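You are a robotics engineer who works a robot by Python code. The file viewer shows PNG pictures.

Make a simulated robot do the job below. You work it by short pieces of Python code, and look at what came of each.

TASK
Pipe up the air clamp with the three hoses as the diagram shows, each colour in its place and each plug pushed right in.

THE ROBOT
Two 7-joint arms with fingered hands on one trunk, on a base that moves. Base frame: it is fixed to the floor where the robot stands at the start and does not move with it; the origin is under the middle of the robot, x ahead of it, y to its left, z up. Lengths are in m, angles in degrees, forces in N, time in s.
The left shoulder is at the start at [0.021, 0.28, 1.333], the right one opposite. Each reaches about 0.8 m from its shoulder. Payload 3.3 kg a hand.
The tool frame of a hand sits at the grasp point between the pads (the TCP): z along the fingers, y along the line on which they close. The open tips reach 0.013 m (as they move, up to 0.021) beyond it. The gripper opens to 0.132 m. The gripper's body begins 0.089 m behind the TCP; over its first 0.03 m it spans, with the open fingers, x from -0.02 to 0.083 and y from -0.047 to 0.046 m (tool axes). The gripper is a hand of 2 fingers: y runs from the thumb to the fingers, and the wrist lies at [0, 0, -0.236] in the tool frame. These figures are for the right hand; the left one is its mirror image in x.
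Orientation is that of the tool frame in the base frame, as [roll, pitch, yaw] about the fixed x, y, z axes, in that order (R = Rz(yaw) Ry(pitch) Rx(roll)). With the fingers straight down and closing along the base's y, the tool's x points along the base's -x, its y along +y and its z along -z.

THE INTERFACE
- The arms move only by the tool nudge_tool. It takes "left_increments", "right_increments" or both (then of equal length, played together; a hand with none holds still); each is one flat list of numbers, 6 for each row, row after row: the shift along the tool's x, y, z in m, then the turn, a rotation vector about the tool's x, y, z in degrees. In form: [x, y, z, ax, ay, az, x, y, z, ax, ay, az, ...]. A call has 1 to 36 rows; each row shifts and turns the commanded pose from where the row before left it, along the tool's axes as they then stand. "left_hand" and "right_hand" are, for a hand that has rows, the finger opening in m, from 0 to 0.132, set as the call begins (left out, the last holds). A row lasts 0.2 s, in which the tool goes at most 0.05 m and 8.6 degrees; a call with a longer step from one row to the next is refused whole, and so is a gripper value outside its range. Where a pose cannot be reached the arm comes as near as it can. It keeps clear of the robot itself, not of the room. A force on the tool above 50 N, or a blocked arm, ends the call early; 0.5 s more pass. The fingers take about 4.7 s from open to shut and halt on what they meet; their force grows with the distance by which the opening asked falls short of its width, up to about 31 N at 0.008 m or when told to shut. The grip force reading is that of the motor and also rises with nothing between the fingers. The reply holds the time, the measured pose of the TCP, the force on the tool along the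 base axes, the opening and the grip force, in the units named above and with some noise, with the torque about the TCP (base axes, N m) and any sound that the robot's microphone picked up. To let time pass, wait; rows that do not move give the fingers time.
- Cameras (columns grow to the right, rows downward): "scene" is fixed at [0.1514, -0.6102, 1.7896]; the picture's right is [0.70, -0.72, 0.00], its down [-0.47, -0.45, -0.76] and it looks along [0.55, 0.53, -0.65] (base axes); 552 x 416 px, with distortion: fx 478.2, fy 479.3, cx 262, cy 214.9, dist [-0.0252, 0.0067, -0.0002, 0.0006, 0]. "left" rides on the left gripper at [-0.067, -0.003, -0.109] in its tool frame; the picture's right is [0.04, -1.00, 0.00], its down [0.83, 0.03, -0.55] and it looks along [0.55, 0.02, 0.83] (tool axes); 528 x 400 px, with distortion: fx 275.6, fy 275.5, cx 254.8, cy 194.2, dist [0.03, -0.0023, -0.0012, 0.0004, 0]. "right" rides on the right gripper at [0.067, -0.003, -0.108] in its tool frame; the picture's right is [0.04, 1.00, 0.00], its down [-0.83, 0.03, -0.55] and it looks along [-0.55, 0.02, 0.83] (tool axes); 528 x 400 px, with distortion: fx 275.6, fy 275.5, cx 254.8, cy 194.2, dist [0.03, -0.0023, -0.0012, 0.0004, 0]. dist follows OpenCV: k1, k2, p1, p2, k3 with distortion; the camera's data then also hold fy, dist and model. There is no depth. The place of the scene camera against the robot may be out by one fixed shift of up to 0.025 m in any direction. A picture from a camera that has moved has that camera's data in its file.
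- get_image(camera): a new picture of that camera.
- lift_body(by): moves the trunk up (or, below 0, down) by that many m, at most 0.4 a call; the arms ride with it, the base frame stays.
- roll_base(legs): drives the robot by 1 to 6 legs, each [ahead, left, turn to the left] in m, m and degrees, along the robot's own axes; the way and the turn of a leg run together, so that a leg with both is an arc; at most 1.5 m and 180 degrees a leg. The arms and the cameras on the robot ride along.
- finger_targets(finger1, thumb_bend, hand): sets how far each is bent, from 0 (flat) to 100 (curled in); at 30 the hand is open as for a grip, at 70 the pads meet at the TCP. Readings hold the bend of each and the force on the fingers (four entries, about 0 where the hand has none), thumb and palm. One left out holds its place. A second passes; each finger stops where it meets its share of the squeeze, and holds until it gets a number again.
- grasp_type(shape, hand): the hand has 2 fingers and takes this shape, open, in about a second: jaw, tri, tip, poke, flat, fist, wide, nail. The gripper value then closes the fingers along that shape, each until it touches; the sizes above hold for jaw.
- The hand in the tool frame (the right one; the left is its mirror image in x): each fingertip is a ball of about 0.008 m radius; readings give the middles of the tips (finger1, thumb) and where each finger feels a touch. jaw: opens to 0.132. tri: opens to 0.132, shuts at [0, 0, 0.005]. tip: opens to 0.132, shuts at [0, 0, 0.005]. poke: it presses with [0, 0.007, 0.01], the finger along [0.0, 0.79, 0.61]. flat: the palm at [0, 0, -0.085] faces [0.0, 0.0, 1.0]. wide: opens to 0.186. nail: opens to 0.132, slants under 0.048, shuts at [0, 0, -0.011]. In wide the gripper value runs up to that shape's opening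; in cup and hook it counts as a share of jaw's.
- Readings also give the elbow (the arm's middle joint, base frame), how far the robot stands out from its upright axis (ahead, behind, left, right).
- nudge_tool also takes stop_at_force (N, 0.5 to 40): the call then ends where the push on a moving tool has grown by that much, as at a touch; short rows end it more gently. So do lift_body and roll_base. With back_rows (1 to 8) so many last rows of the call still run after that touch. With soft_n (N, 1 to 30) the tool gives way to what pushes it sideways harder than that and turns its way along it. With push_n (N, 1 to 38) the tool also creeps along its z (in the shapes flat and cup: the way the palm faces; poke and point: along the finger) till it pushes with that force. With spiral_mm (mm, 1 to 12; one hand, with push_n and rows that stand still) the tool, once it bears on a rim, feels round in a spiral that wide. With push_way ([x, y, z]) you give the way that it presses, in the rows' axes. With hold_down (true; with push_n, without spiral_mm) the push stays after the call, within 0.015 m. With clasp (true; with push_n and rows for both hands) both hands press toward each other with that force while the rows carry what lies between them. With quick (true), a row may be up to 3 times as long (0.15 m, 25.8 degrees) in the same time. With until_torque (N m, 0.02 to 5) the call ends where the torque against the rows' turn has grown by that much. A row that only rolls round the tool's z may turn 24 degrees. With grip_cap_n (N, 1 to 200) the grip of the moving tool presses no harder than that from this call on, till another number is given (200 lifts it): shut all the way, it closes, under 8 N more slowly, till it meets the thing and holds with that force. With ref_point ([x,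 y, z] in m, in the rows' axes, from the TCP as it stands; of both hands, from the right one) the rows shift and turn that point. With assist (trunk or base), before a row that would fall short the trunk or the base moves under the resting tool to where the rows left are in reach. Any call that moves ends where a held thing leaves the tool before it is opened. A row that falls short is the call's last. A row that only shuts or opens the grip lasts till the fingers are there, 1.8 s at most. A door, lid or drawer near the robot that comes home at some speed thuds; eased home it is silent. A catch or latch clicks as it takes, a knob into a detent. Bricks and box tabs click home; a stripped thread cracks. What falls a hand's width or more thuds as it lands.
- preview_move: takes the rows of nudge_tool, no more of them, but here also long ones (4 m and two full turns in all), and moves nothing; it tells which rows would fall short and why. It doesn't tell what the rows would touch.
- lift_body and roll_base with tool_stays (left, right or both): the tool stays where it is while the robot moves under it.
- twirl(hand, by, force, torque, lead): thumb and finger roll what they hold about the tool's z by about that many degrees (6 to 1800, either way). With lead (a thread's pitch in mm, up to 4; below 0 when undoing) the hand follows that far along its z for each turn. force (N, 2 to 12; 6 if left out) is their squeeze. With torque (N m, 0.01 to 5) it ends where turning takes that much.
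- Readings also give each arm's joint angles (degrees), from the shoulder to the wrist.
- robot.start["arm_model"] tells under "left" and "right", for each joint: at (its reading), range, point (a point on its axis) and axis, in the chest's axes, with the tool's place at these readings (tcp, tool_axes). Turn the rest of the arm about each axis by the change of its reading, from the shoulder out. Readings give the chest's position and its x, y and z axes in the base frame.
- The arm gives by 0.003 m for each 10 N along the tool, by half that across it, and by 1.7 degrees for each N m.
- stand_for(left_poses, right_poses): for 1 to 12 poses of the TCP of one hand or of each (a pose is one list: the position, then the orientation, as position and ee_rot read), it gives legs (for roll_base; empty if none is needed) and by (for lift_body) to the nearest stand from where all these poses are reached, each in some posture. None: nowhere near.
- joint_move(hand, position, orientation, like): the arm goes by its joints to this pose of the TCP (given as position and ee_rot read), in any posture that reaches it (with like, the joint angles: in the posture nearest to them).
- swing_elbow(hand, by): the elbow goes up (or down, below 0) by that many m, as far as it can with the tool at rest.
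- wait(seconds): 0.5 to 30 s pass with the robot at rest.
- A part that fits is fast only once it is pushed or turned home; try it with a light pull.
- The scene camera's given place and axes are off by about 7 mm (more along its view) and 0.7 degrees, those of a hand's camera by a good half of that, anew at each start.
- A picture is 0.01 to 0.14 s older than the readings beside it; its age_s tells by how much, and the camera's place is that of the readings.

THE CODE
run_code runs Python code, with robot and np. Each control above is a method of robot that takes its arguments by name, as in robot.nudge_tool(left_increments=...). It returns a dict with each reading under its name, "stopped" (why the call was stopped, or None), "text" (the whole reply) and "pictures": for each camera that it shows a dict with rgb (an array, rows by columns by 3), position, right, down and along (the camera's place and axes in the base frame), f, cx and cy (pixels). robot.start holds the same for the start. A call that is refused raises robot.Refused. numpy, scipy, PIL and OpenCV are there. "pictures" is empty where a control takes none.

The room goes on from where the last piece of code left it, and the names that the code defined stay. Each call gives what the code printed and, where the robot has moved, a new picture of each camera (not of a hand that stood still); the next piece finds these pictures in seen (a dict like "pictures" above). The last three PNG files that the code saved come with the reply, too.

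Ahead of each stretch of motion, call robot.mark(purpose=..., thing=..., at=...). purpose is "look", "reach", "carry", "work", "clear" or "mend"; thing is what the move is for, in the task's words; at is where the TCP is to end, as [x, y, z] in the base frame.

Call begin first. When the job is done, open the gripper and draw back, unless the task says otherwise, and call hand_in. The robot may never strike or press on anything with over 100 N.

Request:
begin()

```text
The code runs in /workdir/runs/start0.
time_s: 0.0
left_position: [0.2625, 0.1091, 1.333]
left_ee_rot: [180.0, 0.0, 180.0]
left_ft_force: [-0.4, -0.1, 0.1]
left_wrist_torque: [-0.03, -0.03, 0.0]
left_gripper_width: 0.1316
left_gripper_force: 0.0
left_shape: jaw
left_bend: [30.0, 30.0]
left_finger forces: [0.0, 0.0, 0.1, 0.0, 0.0, 0.0]
left_fingertips: [[0.001, 0.0733, 0.0052], [-0.0006, -0.0752, 0.0048]]
left_joint angles: [152.5, 10.2, -97.5, 99.6, -83.7, 60.9, -91.2]
left_elbow: [0.1608, 0.3034, 1.5878]
right_position: [0.2574, -0.1188, 1.3825]
right_ee_rot: [179.8, -0.1, -180.0]
right_ft_force: [-0.9, 0.9, -0.7]
right_wrist_torque: [0.05, -0.02, 0.01]
right_gripper_width: 0.1322
right_gripper_force: 0.2
right_shape: jaw
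right_bend: [30.0, 30.0]
right_finger forces: [0.0, 0.0, 0.0, 0.0, 0.1, 0.0]
right_fingertips: [[-0.0002, 0.0733, 0.0046], [0.0003, -0.0737, 0.0051]]
right_joint angles: [167.0, 3.8, -114.6, 89.3, -83.8, 76.3, 71.1]
right_elbow: [0.0969, -0.2735, 1.6135]
trunk travel left (down, up): [-0.614, 0.146]
robot x, y, heading: [-0.0007, -0.0004, -0.3]
stands out: [0.353, 0.28, 0.355, 0.345]
chest position: [0.0035, 0.0007, 1.3325]
chest axes: [[1.0, 0.0, -0.0062], [0.0, 1.0, -0.0001], [0.0062, 0.0001, 1.0]]
at 0 s; pictures: scene, right, left
```

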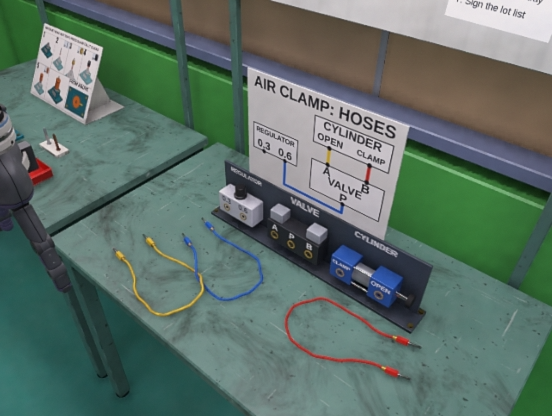

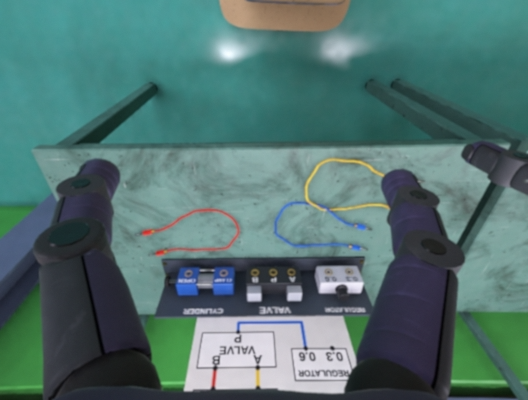

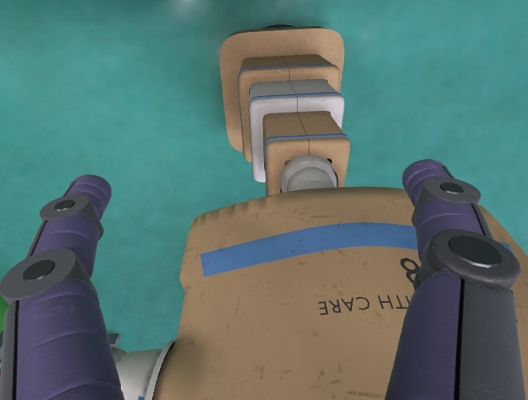

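```python
import cv2, numpy as np
from PIL import Image
S=robot.start
print(S.keys())
P=S['pictures']
for k,v in P.items():
    print(k,{a:(b if a!='rgb' else b.shape) for a,b in v.items()})
def crop(p,x0,y0,x1,y1,s,name):
    im=Image.fromarray(np.asarray(p['rgb']).astype(np.uint8)).crop((x0,y0,x1,y1))
    im=im.resize((int((x1-x0)*s),int((y1-y0)*s)),Image.LANCZOS); im.save(name)
crop(P['scene'],200,60,450,340,4,'a.png')
crop(P['scene'],90,200,290,330,6,'b.png')
crop(P['right'],120,140,420,400,4,'c.png')
print(S['arm_model'])
```

```text
dict_keys(['stopped', 'text', 'time_s', 'left_position', 'left_ee_rot', 'left_ft_force', 'left_wrist_torque', 'left_gripper_width', 'left_gripper_force', 'left_shape', 'left_bend', 'left_finger forces', 'left_fingertips', 'left_joint angles', 'left_elbow', 'right_position', 'right_ee_rot', 'right_ft_force', 'right_wrist_torque', 'right_gripper_width', 'right_gripper_force', 'right_shape', 'right_bend', 'right_finger forces', 'right_fingertips', 'right_joint angles', 'right_elbow', 'trunk travel left (down, up)', 'robot x, y, heading', 'stands out', 'chest position', 'chest axes', 'pictures', 'arm_model'])
scene {'position': array([ 0.1514, -0.6102,  1.7896]), 'right': array([ 0.6969, -0.7172,  0.    ]), 'down': array([-0.465 , -0.4518, -0.7614]), 'along': array([ 0.5461,  0.5306, -0.6483]), 'f': 478.2, 'cx': 262.0, 'cy': 214.9, 'fy': 479.3, 'dist': array([-0.0252,  0.0067, -0.0002,  0.0006,  0.    ]), 'model': 'radial', 'age_s': 0.075, 'rgb': (416, 552, 3)}
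right {'position': array([ 0.1884, -0.1221,  1.4935]), 'right': array([-0.0416,  0.9992,  0.0017]), 'down': array([0.8333, 0.0338, 0.5518]), 'along': array([ 0.5513,  0.0243, -0.834 ]), 'f': 275.6, 'cx': 254.8, 'cy': 194.2, 'fy': 275.5, 'dist': array([ 0.03  , -0.0023, -0.0012,  0.0004,  0.    ]), 'model': 'radial', 'age_s': 0.023, 'rgb': (400, 528, 3)}
left {'position': array([0.3277, 0.1079, 1.4404]), 'right': array([-4.050e-02, -9.992e-01,  2.000e-04]), 'down': array([-0.8329,  0.0338,  0.5525]), 'along': array([-0.552 ,  0.0222, -0.8336]), 'f': 275.6, 'cx': 254.8, 'cy': 194.2, 'fy': 275.5, 'dist': array([ 0.03  , -0.0023, -0.0012,  0.0004,  0.    ]), 'model': 'radial', 'age_s': 0.031, 'rgb': (400, 528, 3)}
{'left': {'at': [152.47, 10.16, -97.53, 99.65, -83.66, 60.91, -91.21], 'range': [[-66.0, 170.0], [-23.0, 147.0], [-147.0, 147.0], [2.0, 144.0], [-84.0, 84.0], [-115.0, 115.0], [-172.0, 172.0]], 'point': [[0.0169, 0.214, 0.001], [0.0169, 0.2801, 0.001], [0.0565, 0.2955, 0.0773], [0.1544, 0.3038, 0.2581], [0.1914, 0.1078, 0.2725], [0.2535, 0.1091, 0.2385], [0.2539, 0.1091, 0.1835]], 'axis': [[0.0, -1.0, -0.0001], [-0.8878, 0.0, 0.4602], [-0.453, -0.1764, -0.8739], [0.8695, 0.129, -0.4768], [-0.4796, -0.0104, -0.8774], [-0.0214, 0.9998, -0.0001], [-0.0074, 0.0, 1.0]], 'slides': [False, False, False, False, False, False, False], 'tcp': [0.2552, 0.1091, 0.0022], 'tool_axes': [[-1.0, -0.0003, -0.0074], [-0.0003, 1.0, 0.0], [0.0074, 0.0, -1.0]]}, 'right': {'at': [166.96, 3.81, -114.56, 89.28, -83.77, 76.25, 71.14], 'range': [[-66.0, 170.0], [-23.0, 147.0], [-147.0, 147.0], [2.0, 144.0], [-84.0, 84.0], [-115.0, 115.0], [-172.0, 172.0]], 'point': [[0.0169, -0.2143, 0.0009], [0.0169, -0.2803, 0.0009], [0.0364, -0.2862, 0.0859], [0.0937, -0.274, 0.2832], [0.1833, -0.0967, 0.3065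], [0.2484, -0.1189, 0.2901], [0.2489, -0.1189, 0.2351]], 'axis': [[0.0, -1.0, -0.0001], [0.9747, 0.0, -0.2233], [0.2228, -0.0666, 0.9726], [-0.8804, 0.4147, 0.2301], [0.2175, -0.078, 0.9729], [0.3234, 0.9462, 0.0036], [0.0075, 0.0012, -1.0]], 'slides': [False, False, False, False, False, False, False], 'tcp': [0.2502, -0.1187, 0.0538], 'tool_axes': [[-1.0, 0.0003, -0.0075], [0.0003, 1.0, 0.0012], [0.0075, 0.0012, -1.0]]}}
at 0 s; pictures: a.png, b.png, c.png
```

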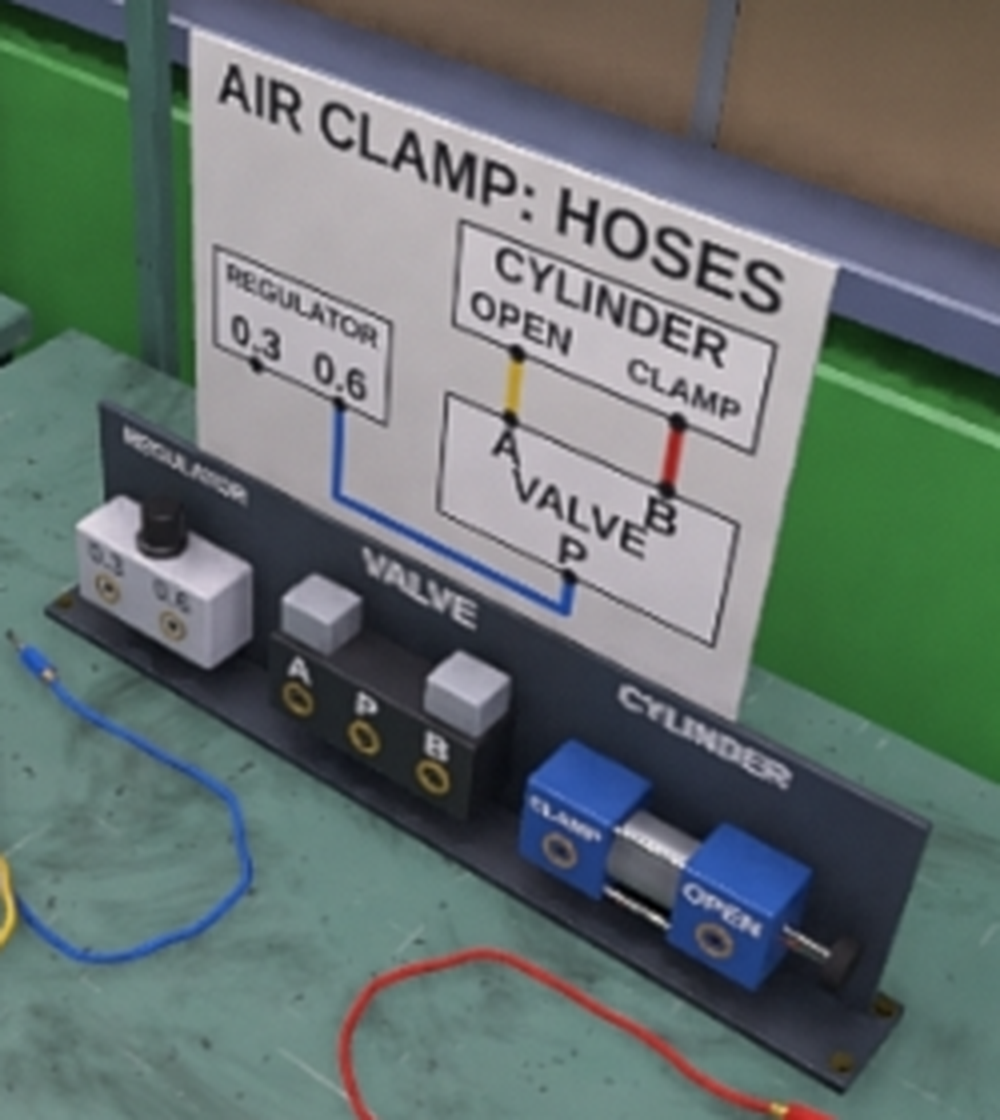

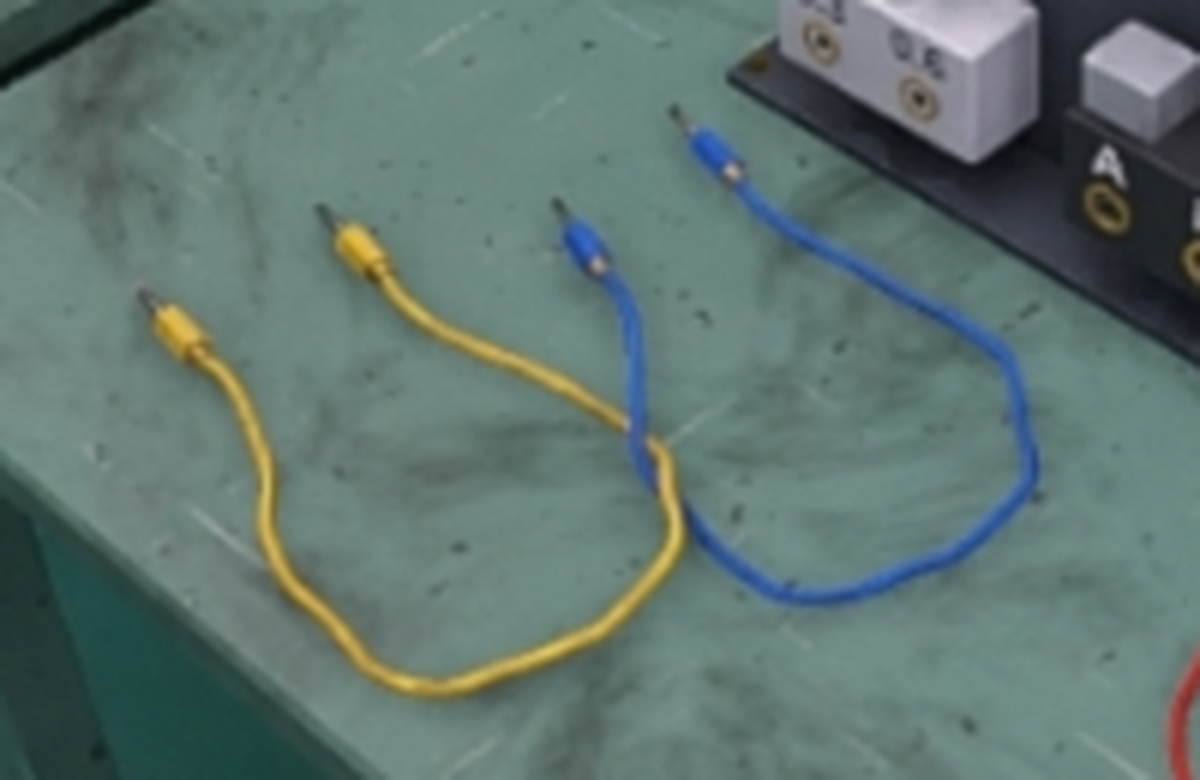

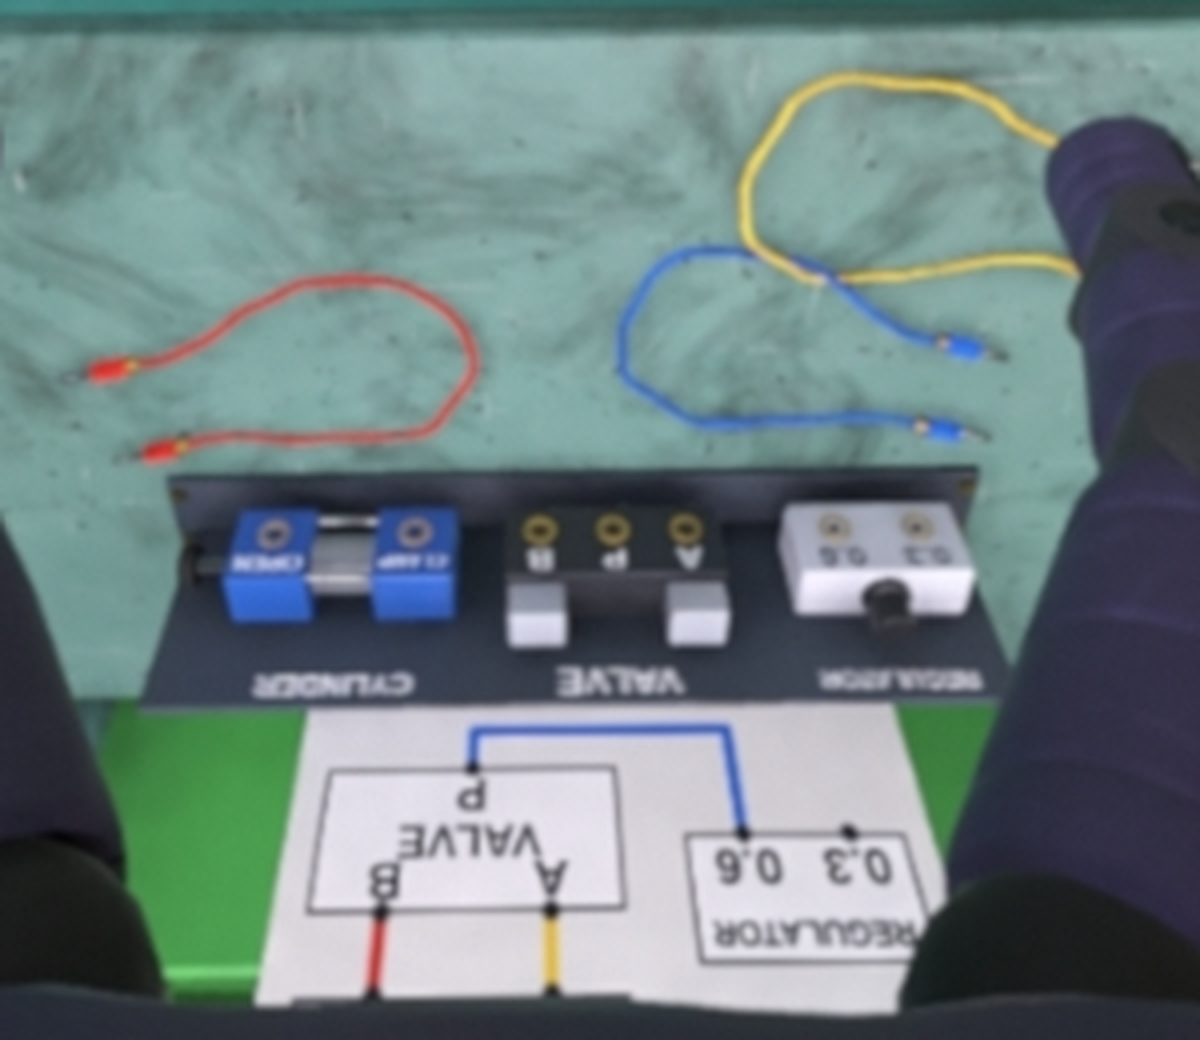

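```python
from scipy.spatial.transform import Rotation as Rot
np.set_printoptions(precision=4,suppress=True)
def KD(p): return np.array([[p['f'],0,p['cx']],[0,p['fy'],p['cy']],[0,0,1.]]),np.array(p['dist'],float)
def Rc(p): return np.array([p['right'],p['down'],p['along']],float).T
def ray(p,uv):
    K,D=KD(p); n=cv2.undistortPoints(np.array([[uv]],float),K,D)[0,0]
    d=Rc(p)@np.array([n[0],n[1],1]); return np.array(p['position'],float),d/np.linalg.norm(d)
def proj(p,X):
    K,D=KD(p); Xc=(np.atleast_2d(X)-p['position'])@Rc(p)
    return cv2.projectPoints(Xc.astype(float),np.zeros(3),np.zeros(3),K,D)[0].reshape(-1,2).squeeze()
def tri(*obs):
    A=np.zeros((3,3));b=np.zeros(3);rs=[]
    for p,uv in obs:
        o,d=ray(p,uv);M=np.eye(3)-np.outer(d,d);A+=M;b+=M@o;rs.append((o,M))
    X=np.linalg.solve(A,b); return X,[round(float(np.linalg.norm(M@(X-o))),4) for o,M in rs]
def onz(p,uv,z):
    o,d=ray(p,uv); return o+d*(z-o[2])/d[2]
def onx(p,uv,x):
    o,d=ray(p,uv); return o+d*(x-o[0])/d[0]
def u(x0,y0,s,x,y): return (x0+x/s-0.5,y0+y/s-0.5)
A=lambda x,y:u(200,60,4,x,y); B=lambda x,y:u(90,200,6,x,y); C=lambda x,y:u(120,140,4,x,y)
pts={'0.3':(A(108,588),C(916,526)),'0.6':(A(172,626),C(833,526)),'A':(A(297,698),C(685,528)),'P':(A(364,737),C(612,529)),'B':(A(433,777),C(539,530)),'CLAMP':(A(560,850),C(415,531)),'OPEN':(A(715,939),C(273,534)),
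'blue1':(B(712,152),C(942,430)),'blue2':(B(583,242),C(963,348)),'blue1tip':(B(673,106),C(990,437)),'blue2tip':(B(556,200),C(1008,357)),
'baseL':(A(46,610),C(978,467)),'baseR':(A(845,1090),C(167,477)),'topL':(A(101,402),C(1028,700)),'topR':(A(931,825),C(138,709)),
'dP':(A(569,576),C(473,768)),'d06':(A(340,404),C(743,833)),'d03':(A(258,364),C(850,832)),'dA':(A(511,418),C(551,910)),'dB':(A(668,490),C(381,912))}
for k,(a,c) in pts.items(): print(k,*tri((P['scene'],a),(P['right'],c)))
crop(P['scene'],270,280,440,400,6,'a.png')
crop(P['scene'],0,90,140,330,4,'b.png')
```

```text
0.3 [0.8289 0.1881 0.9298] [0.0027, 0.0027]
0.6 [0.8317 0.1261 0.9298] [0.0027, 0.0027]
A [0.8395 0.0154 0.9288] [0.0024, 0.0024]
P [ 0.8445 -0.0395  0.927 ] [0.002, 0.002]
B [ 0.8482 -0.0948  0.9266] [0.0019, 0.0019]
CLAMP [ 0.8567 -0.1891  0.9234] [0.0019, 0.0019]
OPEN [ 0.8631 -0.2972  0.924 ] [0.0017, 0.0017]
blue1 [0.7732 0.208  0.8843] [0.0024, 0.0024]
blue2 [0.6902 0.2019 0.8866] [0.0019, 0.0019]
blue1tip [0.7833 0.2488 0.881 ] [0.0034, 0.0034]
blue2tip [0.7049 0.2415 0.8775] [0.002, 0.002]
baseL [0.821  0.2511 0.8761] [0.0037, 0.0037]
baseR [ 0.8681 -0.3942  0.8651] [0.0021, 0.0021]
topL [0.8858 0.2496 1.0315] [0.0019, 0.0019]
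topR [ 0.9247 -0.3757  1.0301] [0.0022, 0.0022]
dP [ 0.9086 -0.1364  1.0783] [0.0023, 0.0023]
d06 [0.8981 0.0373 1.1226] [0.0026, 0.0026]
d03 [0.8959 0.1055 1.1217] [0.003, 0.003]
dA [ 0.9072 -0.0847  1.1658] [0.0026, 0.0026]
dB [ 0.9148 -0.1876  1.1645] [0.002, 0.002]
at 0 s; pictures: a.png, b.png
```

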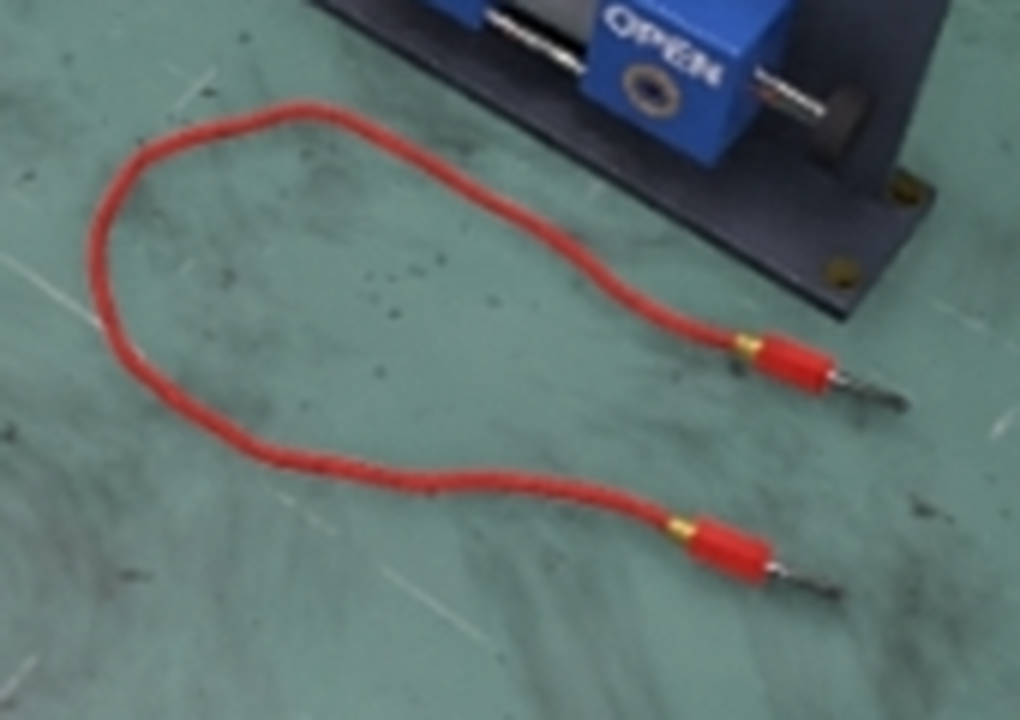

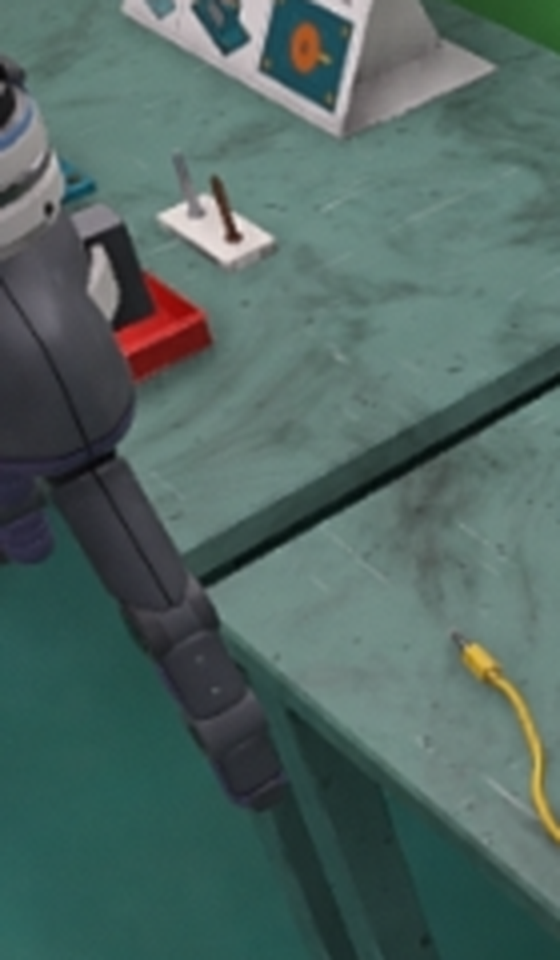

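```python
D_=lambda x,y:u(270,280,6,x,y)
for k,(a,c) in {'red1':(D_(793,365),C(160,452)),'red1tip':(D_(908,405),C(118,461)),'red1fer':(D_(746,347),C(181,446)),'red2':(D_(730,552),C(108,370)),'red2tip':(D_(843,596),C(62,380)),'red2fer':(D_(682,528),C(132,366))}.items(): print(k,*tri((P['scene'],a),(P['right'],c)))
for k,a in {'y1':B(358,249),'y1tip':B(320,205),'y2':B(178,330),'y2tip':B(139,289),'b1':B(712,152),'b1tip':B(673,106),'b2':B(583,242),'b2tip':B(556,200),'r1':D_(793,365),'r1tip':D_(908,405),'r2':D_(730,552),'r2tip':D_(843,596)}.items(): print(k,onz(P['scene'],a,0.88))
print('edge',[onz(P['right'],q,0.872) for q in [(33,149),(120,147),(260,145),(440,143)]])
print('edge scene',[onz(P['scene'],q,0.872) for q in [(53,238),(150,322),(262,412),(548,305),(218,143)]])
print('legs',[onz(P['right'],q,0) for q in [(154,88),(371,85),(396,85)]])
for z in (0.1,0.2,0.3):
    print('base',z,[onz(P['right'],q,z) for q in [(222,10),(285,31),(349,10)]],[onz(P['left'],q,z) for q in [(221,45),(282,29),(344,40),(228,145)]])
crop(P['left'],150,0,400,260,4,'a.png')
```

```text
red1 [ 0.8297 -0.3923  0.8729] [0.0005, 0.0005]
red1tip [ 0.8511 -0.4311  0.8634] [0.0007, 0.0007]
red1fer [ 0.8238 -0.3753  0.8725] [0.0011, 0.0011]
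red2 [ 0.7462 -0.4183  0.8723] [0.0001, 0.0001]
red2tip [ 0.7615 -0.4561  0.8681] [0.0003, 0.0003]
red2fer [ 0.7426 -0.4005  0.8716] [0.0004, 0.0004]
y1 [0.6208 0.2805 0.88  ]
y1tip [0.626  0.3179 0.88  ]
y2 [0.5334 0.2951 0.88  ]
y2tip [0.5356 0.3303 0.88  ]
b1 [0.7787 0.2144 0.88  ]
b1tip [0.7875 0.2535 0.88  ]
b2 [0.6961 0.2098 0.88  ]
b2tip [0.7054 0.2412 0.88  ]
r1 [ 0.825  -0.3938  0.88  ]
r1tip [ 0.8394 -0.434   0.88  ]
r2 [ 0.7413 -0.4199  0.88  ]
r2tip [ 0.754  -0.4579  0.88  ]
edge [array([ 0.4915, -0.6408,  0.872 ]), array([ 0.4763, -0.4344,  0.872 ]), array([ 0.4563, -0.0974,  0.872 ]), array([0.4358, 0.3304, 0.872 ])]
edge scene [array([0.4424, 0.4931, 0.872 ]), array([0.463 , 0.0597, 0.872 ]), array([ 0.4888, -0.2823,  0.872 ]), array([ 1.1678, -0.5957,  0.872 ]), array([1.0995, 0.5316, 0.872 ])]
legs [array([ 0.5431, -0.6236,  0.    ]), array([0.4837, 0.4866, 0.    ]), array([0.4799, 0.613 , 0.    ])]
base 0.1 [array([ 0.197 , -0.2563,  0.1   ]), array([0.2598, 0.0136, 0.1   ]), array([0.1771, 0.2713, 0.1   ])] [array([0.2081, 0.2569, 0.1   ]), array([ 0.2552, -0.0019,  0.1   ]), array([ 0.2037, -0.2635,  0.1   ]), array([-0.2469,  0.2707,  0.1   ])]
base 0.2 [array([ 0.1964, -0.2467,  0.2   ]), array([0.2547, 0.0038, 0.2   ]), array([0.1779, 0.2431, 0.2   ])] [array([0.217 , 0.2457, 0.2   ]), array([0.2606, 0.0063, 0.2   ]), array([ 0.213 , -0.2358,  0.2   ]), array([-0.2041,  0.2585,  0.2   ])]
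base 0.3 [array([ 0.1958, -0.2371,  0.3   ]), array([ 0.2496, -0.0059,  0.3   ]), array([0.1787, 0.2148, 0.3   ])] [array([0.226 , 0.2346, 0.3   ]), array([0.266 , 0.0144, 0.3   ]), array([ 0.2222, -0.2081,  0.3   ]), array([-0.1612,  0.2464,  0.3   ])]
at 0 s; pictures: a.png
```

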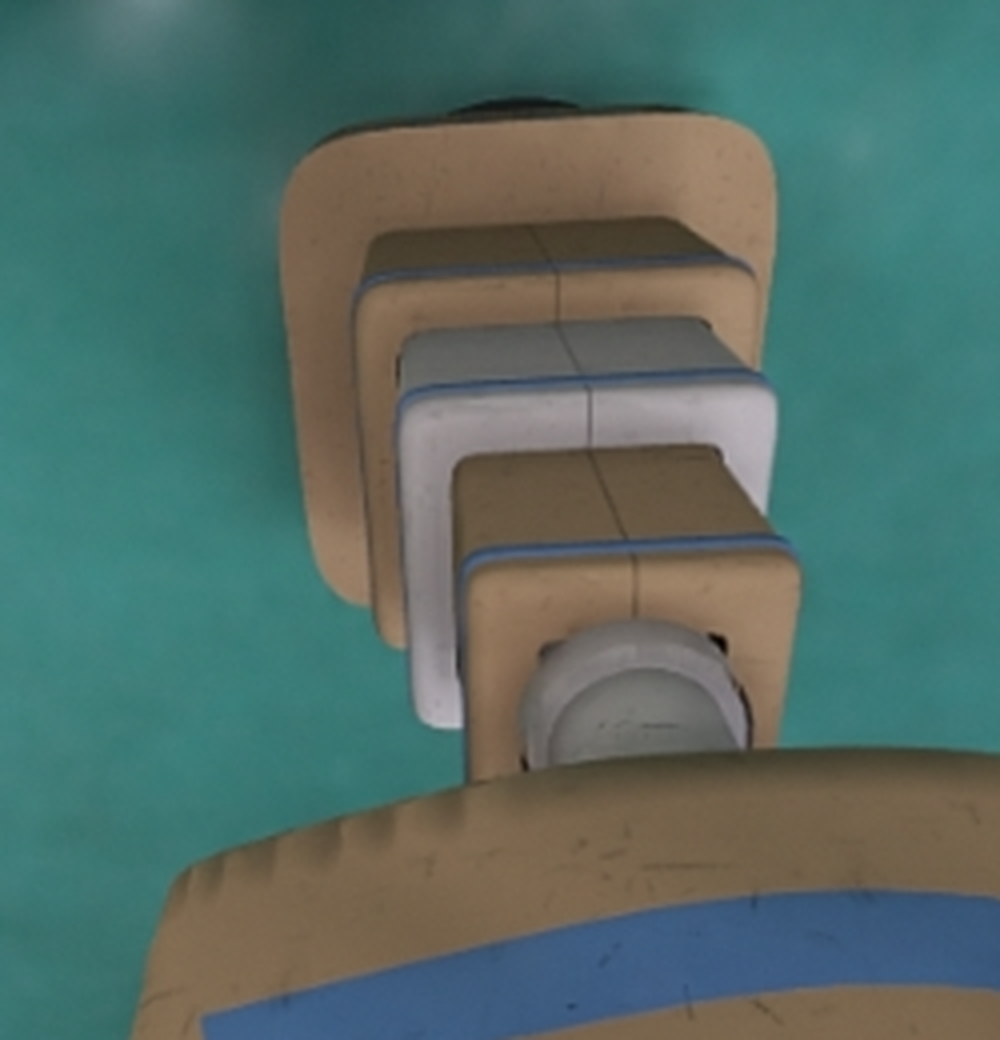

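```python
from scipy.optimize import least_squares
AM=S['arm_model']
def fk(h,q,full=False):
    m=AM[h];R=np.eye(3);t=np.zeros(3);ps=[]
    for i in range(7):
        a=np.array(m['axis'][i]);a=a/np.linalg.norm(a);p=np.array(m['point'][i])
        ps.append(R@p+t)
        Ri=cv2.Rodrigues(a*np.radians(q[i]-m['at'][i]))[0]
        t=R@(p-Ri@p)+t;R=R@Ri
    out=(R@np.array(m['tcp'])+t,R@np.array(m['tool_axes']).T)
    return out+(ps,) if full else out
def ik(h,p,R,base,q0,reg=0.0):
    # base=(x,y,heading,chestz)
    Rb=Rot.from_euler('z',base[2],degrees=True).as_matrix();o=np.array([base[0],base[1],base[3]])+Rb@[0.0035,0,0]
    pc=Rb.T@(np.array(p)-o);Rr=Rb.T@R;rg=np.array(AM[h]['range'])
    def f(q):
        a,b=fk(h,q);return np.r_[(a-pc)*10,cv2.Rodrigues(b@Rr.T)[0].ravel()*2,reg*((q-rg.mean(1))/(rg[:,1]-rg[:,0])*2)**3]
    r=least_squares(f,np.clip(q0,rg[:,0]+3.1,rg[:,1]-3.1),bounds=(rg[:,0]+3,rg[:,1]-3),max_nfev=80)
    return r.x,np.linalg.norm(r.fun[:6])
def toolR(h,az,tilt):
    # plug azimuth az; fingers lean toward the plug's tip by tilt; camera behind
    a=np.array([np.cos(np.radians(az)),np.sin(np.radians(az)),0]);t=np.radians(tilt)
    z=a*np.sin(t)+np.array([0,0,-1])*np.cos(t);x=-a*np.cos(t)+np.array([0,0,-1])*np.sin(t)
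    if h=='left':x=-x
    return np.array([x,np.cross(z,x),z]).T
def eul(R): return Rot.from_matrix(R).as_euler('xyz',degrees=True)
def mat(e): return Rot.from_euler('xyz',e,degrees=True).as_matrix()
T={'b1':([.775,.21,.88],76),'b2':([.692,.205,.88],72),'y1':([.618,.277,.88],82),'y2':([.531,.291,.88],86),'r1':([.828,-.392,.88],-70),'r2':([.745,-.418,.88],-71),
'0.6':([.818,.125,.928],4),'A':([.826,.014,.928],4),'P':([.83,-.04,.927],4),'B':([.834,-.096,.927],4),'CLAMP':([.842,-.19,.925],4),'OPEN':([.849,-.298,.925],4)}
pose=lambda h,k,t:[*T[k][0],*eul(toolR(h,T[k][1],t))]
for t in (25,35):
  print(t,robot.stand_for(right_poses=[pose('right',k,t) for k in T])['text'])
  print(t,robot.stand_for(right_poses=[pose('right',k,t) for k in ['b1','b2','y1','y2','0.6','A','P']])['text'])
  print(t,robot.stand_for(right_poses=[pose('right',k,t) for k in ['r1','r2','B','CLAMP','OPEN']])['text'])
  print(t,robot.stand_for(left_poses=[pose('left',k,t) for k in ['b1','b2','y1','y2','0.6','A','P']])['text'])
```

```text
25 legs: [[0.3, 0.15, 0.0], [0.0, 0.0, 15.0]]
by: -0.1
25 legs: [[0.3, 0.15, 0.0], [0.0, 0.0, 15.0]]
by: -0.1
25 legs: [[0.3, 0.0, 0.0], [0.0, 0.0, 15.0]]
by: -0.1
25 legs: [[0.3, -0.075, 0.0], [0.0, 0.0, -15.0]]
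by: 0.0
35 legs: [[0.3, 0.15, 0.0], [0.0, 0.0, 15.0]]
by: -0.1
35 legs: [[0.3, 0.15, 0.0], [0.0, 0.0, 15.0]]
by: -0.1
35 legs: [[0.3, 0.0, 0.0]]
by: -0.2
35 legs: [[0.3, -0.15, 0.0]]
by: -0.1
at 0 s; pictures: scene
```

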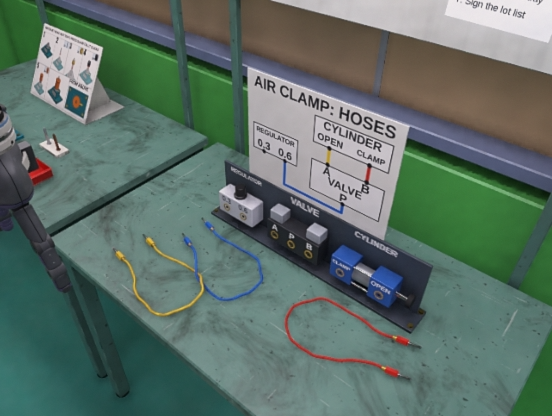

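```python
import time
rg=np.array(AM['right']['range'])
rng=np.random.default_rng(0)
def sols(h,k,t,base,n=10):
    out=[]
    for i in range(n):
        q0=AM[h]['at'] if i==0 else rng.uniform(rg[:,0],rg[:,1])
        q,e=ik(h,T[k][0],toolR(h,T[k][1],t),base,np.array(q0),reg=0.03)
        if e<0.02 and not any(np.abs(q-o).max()<25 for o in out): out.append(q)
    return out
for base in [(0.28,0.15,15,1.23),(0.27,0.12,20,1.23)]:
    print(base)
    for k in T:
        print(k,[ (np.round(q).astype(int).tolist(), round(fk('right',q,True)[2][3][2]+base[3],2)) for q in sols('right',k,25,base,6)])
```

```text
(0.28, 0.15, 15, 1.23)
b1 [([84, 16, -98, 74, -54, -1, -4], np.float64(1.2)), ([43, -20, 24, 63, -81, -97, -79], np.float64(1.05))]
b2 [([85, 20, -100, 100, -55, -16, 18], np.float64(1.2)), ([17, -16, -21, 103, 23, -105, -146], np.float64(0.97))]
y1 [([85, 5, -101, 97, -55, -16, 20], np.float64(1.2))]
y2 [([85, -4, -103, 106, -58, -23, 33], np.float64(1.2)), ([9, -15, -52, 109, 26, -104, -132], np.float64(0.96))]
r1 [([87, 60, -106, 59, -71, -17, 85], np.float64(1.22)), ([72, 10, 77, 60, 70, -14, -155], np.float64(1.15)), ([27, 34, 24, 73, -29, -96, -13], np.float64(1.03)), ([101, 16, 133, 74, 22, 16, 162], np.float64(1.27))]
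r2 [([86, 79, -103, 85, -75, -24, 93], np.float64(1.22)), ([-52, 119, 6, 91, -49, -7, 109], np.float64(1.3))]
0.6 [([102, 10, -116, 85, -65, -11, 86], np.float64(1.28)), ([38, 2, -34, 92, 19, -106, -66], np.float64(1.02))]
A [([103, 32, -116, 100, -65, -17, 78], np.float64(1.28))]
P [([101, 43, -113, 103, -65, -19, 69], np.float64(1.27))]
B [([99, 54, -109, 104, -65, -19, 59], np.float64(1.25)), ([-60, 137, 34, 107, -42, -11, 68], np.float64(1.32))]
CLAMP [([91, 69, -99, 99, -64, -17, 38], np.float64(1.23)), ([27, 6, 30, 104, 0, -107, -110], np.float64(0.99))]
OPEN [([82, 78, -87, 84, -61, -8, 15], np.float64(1.22)), ([106, 15, 118, 85, 59, -7, 90], np.float64(1.3)), ([-44, 117, 9, 90, -30, 5, 35], np.float64(1.31))]
(0.27, 0.12, 20, 1.23)
b1 [([84, 18, -97, 74, -54, -3, -2], np.float64(1.2)), ([41, -20, -10, 69, 68, -97, 166], np.float64(1.04))]
b2 [([85, 21, -101, 99, -55, -17, 21], np.float64(1.2))]
y1 [([85, 6, -101, 94, -56, -16, 22], np.float64(1.2)), ([16, -20, -32, 98, 20, -101, -136], np.float64(0.98))]
y2 [([85, -4, -103, 102, -58, -22, 34], np.float64(1.2))]
r1 [([90, 67, -109, 68, -73, -18, 93], np.float64(1.22)), ([19, 34, 23, 82, 0, -100, -32], np.float64(1.02)), ([73, 9, 83, 70, 69, -12, -161], np.float64(1.15)), ([103, 17, 132, 81, 21, 13, 162], np.float64(1.27))]
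r2 [([81, 84, -97, 92, -78, -26, 99], np.float64(1.22)), ([3, 28, 38, 101, 1, -105, -39], np.float64(0.98))]
0.6 [([102, 11, -118, 85, -66, -10, 90], np.float64(1.28)), ([38, 3, -33, 92, 18, -106, -61], np.float64(1.02))]
A [([104, 33, -117, 101, -65, -17, 83], np.float64(1.28)), ([28, 11, -16, 106, 15, -109, -74], np.float64(0.99))]
P [([103, 44, -115, 106, -66, -20, 75], np.float64(1.27)), ([-63, 144, 40, 108, -49, -14, 82], np.float64(1.32))]
B [([101, 56, -111, 107, -66, -21, 65], np.float64(1.26))]
CLAMP [([92, 72, -99, 104, -65, -19, 44], np.float64(1.23)), ([23, 8, 29, 108, 5, -109, -109], np.float64(0.98)), ([-48, 123, 18, 107, -37, -9, 56], np.float64(1.32))]
OPEN [([75, 84, -79, 92, -62, -11, 21], np.float64(1.22)), ([34, 11, 57, 97, -21, -107, -113], np.float64(1.01))]
at 0 s; pictures: none, as the robot has not moved
```

```python
L=lambda x,y:u(150,0,4,x,y)
for seam,cs in [((545,257),[(360,290),(752,270)]),((592,385),[(402,410),(773,392)]),((637,555),[(465,575),(797,565)])]:
    o,d=ray(P['left'],L(*seam));X=o+d*(0-o[1])/d[1];print(X,[onz(P['left'],L(*c),X[2]) for c in cs])
for base in [(0.25,0.12,20,1.25),(0.25,0.13,22,1.27)]:
    print(base)
    for k in T:
        q,e=ik('right',T[k][0],toolR('right',T[k][1],25),base,np.array([90,40,-105,90,-60,-15,50.]),reg=0.03);print(k,np.round(q),round(e,3))
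```

```text
[0.1574 0.     0.3161] [array([0.1366, 0.1731, 0.3161]), array([ 0.1376, -0.1923,  0.3161])]
[0.1307 0.     0.6672] [array([0.1197, 0.1294, 0.6672]), array([ 0.1205, -0.1227,  0.6672])]
[0.0926 0.     0.8725] [array([0.085 , 0.0935, 0.8725]), array([ 0.083 , -0.0873,  0.8725])]
(0.25, 0.12, 20, 1.25)
b1 [ 80.  15. -95.  63. -54.  -1. -10.] 0.0
b2 [ 80.  21. -98.  92. -54. -16.  13.] 0.0
y1 [ 80.   7. -99.  88. -55. -17.  14.] 0.0
y2 [  80.   -1. -101.   98.  -57.  -23.   26.] 0.0
r1 [  82.   62. -102.   57.  -70.  -18.   86.] 0.0
r2 [ 78.  80. -98.  84. -73. -25.  96.] 0.001
0.6 [  97.   11. -114.   76.  -66.  -13.   82.] 0.0
A [  98.   33. -113.   94.  -65.  -19.   76.] 0.0
P [  96.   44. -111.   98.  -64.  -21.   68.] 0.0
B [  94.   55. -106.  100.  -64.  -22.   58.] 0.0
CLAMP [ 85.  70. -95.  96. -62. -19.  39.] 0.0
OPEN [ 73.  80. -81.  84. -58. -10.  17.] 0.0
(0.25, 0.13, 22, 1.27)
b1 [ 76.  21. -93.  67. -53.  -5. -11.] 0.0
b2 [ 75.  25. -95.  94. -54. -20.  10.] 0.0
y1 [ 76.  11. -98.  91. -55. -21.  12.] 0.0
y2 [  76.    3. -101.  100.  -57.  -28.   24.] 0.0
r1 [ 74.  65. -94.  56. -68. -20.  83.] 0.0
r2 [ 61.  83. -85.  83. -68. -26.  93.] 0.001
0.6 [  94.   16. -113.   80.  -65.  -17.   83.] 0.0
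A [  94.   38. -111.   96.  -64.  -23.   74.] 0.0
P [  91.   49. -107.  100.  -64.  -25.   66.] 0.0
B [  87.   60. -101.  101.  -63.  -25.   55.] 0.0
CLAMP [ 75.  74. -87.  97. -59. -21.  35.] 0.0
OPEN [ 58.  83. -70.  84. -54. -10.  15.] 0.0
at 0 s; pictures: none, as the robot has not moved
```

```python
def snap(cam,n=8,verbose=False):
    rs=[robot.get_image(camera=cam) for i in range(n)]
    ps=[r['pictures'][cam] for r in rs]
    p=dict(ps[0]);p['rgb']=np.mean([q['rgb'].astype(float) for q in ps],0)
    for k in ('position','right','down','along'):
        a=np.array([q[k] for q in ps]);p[k]=a.mean(0)
        if verbose:print(k,a.mean(0),a.std(0))
    if verbose: print(rs[0]['text'])
    return p
V={}
V['r0']=snap('right',8,True);V['s0']=snap('scene',8)
robot.mark(purpose='reach',thing='hoses on the bench',at=[0.552,0.096,1.29])
r=robot.roll_base(legs=[[0.288,0.072,20]]);print(r['text'])
r=robot.lift_body(by=-0.09);print(r['text'])
```

```text
position [ 0.1884 -0.1221  1.4935] [0. 0. 0.]
right [-0.0416  0.9992  0.0017] [0. 0. 0.]
down [0.8333 0.0338 0.5518] [0. 0. 0.]
along [ 0.5513  0.0243 -0.834 ] [0. 0. 0.]
taken
time_s: 3.0
left_position: [0.4798, 0.3126, 1.3328]
left_ee_rot: [179.9, -0.2, -160.0]
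left_ft_force: [0.0, 0.0, 0.2]
left_wrist_torque: [0.0, 0.02, 0.02]
left_gripper_width: 0.1316
left_gripper_force: 0.1
left_shape: jaw
left_bend: [30.0, 30.0]
left_finger forces: [0.1, 0.0, 0.0, 0.1, 0.0, 0.0]
left_fingertips: [[0.001, 0.0733, 0.0052], [-0.0006, -0.0752, 0.0048]]
left_joint angles: [152.4, 10.1, -97.7, 99.5, -83.7, 61.0, -91.4]
left_elbow: [0.3176, 0.4601, 1.5923]
right_position: [0.5533, 0.0968, 1.383]
right_ee_rot: [179.9, -0.2, -160.0]
right_ft_force: [0.1, -0.1, -1.0]
right_wrist_torque: [-0.02, 0.01, 0.01]
right_gripper_width: 0.1322
right_gripper_force: 0.1
right_shape: jaw
right_bend: [30.0, 30.0]
right_finger forces: [0.0, 0.0, 0.0, 0.0, 0.0, 0.0]
right_fingertips: [[-0.0002, 0.0733, 0.0046], [0.0003, -0.0737, 0.0051]]
right_joint angles: [166.9, 3.6, -114.8, 89.1, -83.7, 76.4, 70.9]
right_elbow: [0.456, -0.1018, 1.6116]
trunk travel left (down, up): [-0.614, 0.146]
robot x, y, heading: [0.2728, 0.1175, 19.9]
stands out: [0.355, 0.294, 0.355, 0.344]
chest position: [0.2754, 0.1217, 1.3326]
chest axes: [[0.9397, 0.3419, -0.0067], [-0.3419, 0.9397, -0.0002], [0.0062, 0.0025, 1.0]]
time_s: 4.7
left_position: [0.4791, 0.313, 1.2425]
left_ee_rot: [179.9, -0.1, -160.0]
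left_ft_force: [-0.1, 0.5, 0.9]
left_wrist_torque: [-0.01, 0.03, 0.0]
left_gripper_width: 0.1316
left_gripper_force: 0.0
left_shape: jaw
left_bend: [30.0, 30.0]
left_finger forces: [0.0, 0.0, 0.0, 0.1, 0.0, 0.1]
left_fingertips: [[0.001, 0.0733, 0.0052], [-0.0006, -0.0752, 0.0048]]
left_joint angles: [153.2, 10.3, -97.2, 99.9, -83.8, 61.1, -91.0]
left_elbow: [0.3188, 0.4602, 1.4993]
right_position: [0.5526, 0.0963, 1.2931]
right_ee_rot: [179.9, -0.1, -160.0]
right_ft_force: [-0.7, 0.1, 0.1]
right_wrist_torque: [0.0, -0.01, -0.01]
right_gripper_width: 0.1322
right_gripper_force: 0.2
right_shape: jaw
right_bend: [30.0, 30.0]
right_finger forces: [0.0, 0.1, 0.0, 0.0, 0.0, 0.0]
right_fingertips: [[-0.0002, 0.0733, 0.0046], [0.0003, -0.0737, 0.0051]]
right_joint angles: [167.8, 3.9, -114.3, 89.6, -83.5, 76.4, 71.7]
right_elbow: [0.4569, -0.1034, 1.524]
trunk travel left (down, up): [-0.524, 0.236]
robot x, y, heading: [0.2727, 0.1174, 19.9]
stands out: [0.354, 0.294, 0.355, 0.345]
chest position: [0.2758, 0.1219, 1.2426]
chest axes: [[0.9396, 0.3418, -0.0168], [-0.3418, 0.9398, -0.0001], [0.0157, 0.0058, 0.9999]]
at 5 s; pictures: scene, right, left
```

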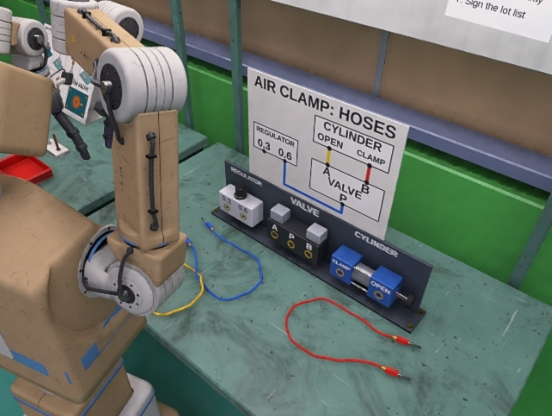

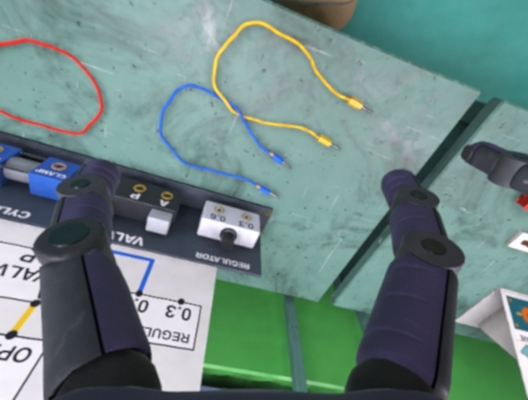

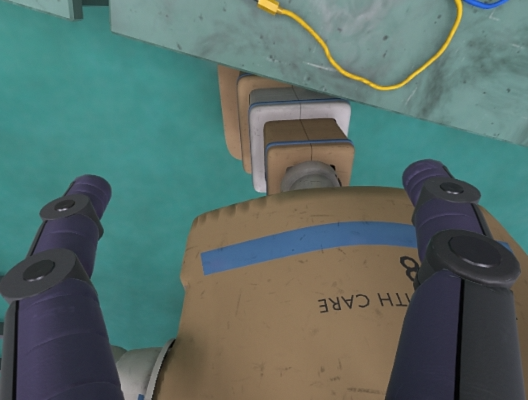

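```python
V['r1']=snap('right',8,True)
V['r1']['tcp']=np.array(r['right_position']);V['r1']['R']=mat(r['right_ee_rot'])
V['r0']['tcp']=np.array(S['right_position']);V['r0']['R']=mat(S['right_ee_rot'])
for k in ('r0','r1'):
    p=V[k];print(p['R'].T@(p['position']-p['tcp']));print(p['R'].T@Rc(p))
print(seen['right']['position'],r['pictures'].keys())
crop(V['r1'],200,70,390,230,6,'a.png')
crop(V['r1'],0,130,290,330,4,'b.png')
```

```text
position [0.4886 0.0717 1.4018] [0. 0. 0.]
right [-0.3801  0.9249  0.0008] [0. 0. 0.]
down [0.7717 0.3165 0.5516] [0. 0. 0.]
along [ 0.5099  0.2103 -0.8341] [0. 0. 0.]
taken
[ 0.0692 -0.0029 -0.1109]
[[ 0.0416 -0.8323 -0.5528]
 [ 0.9992  0.0357  0.0214]
 [ 0.0019 -0.5531  0.8331]]
[ 0.0687 -0.001  -0.1086]
[[ 0.0408 -0.8324 -0.5525]
 [ 0.9991  0.0344  0.0218]
 [ 0.001  -0.553   0.8332]]
[0.4886 0.0717 1.4018] dict_keys([])
at 5 s; pictures: a.png, b.png
```

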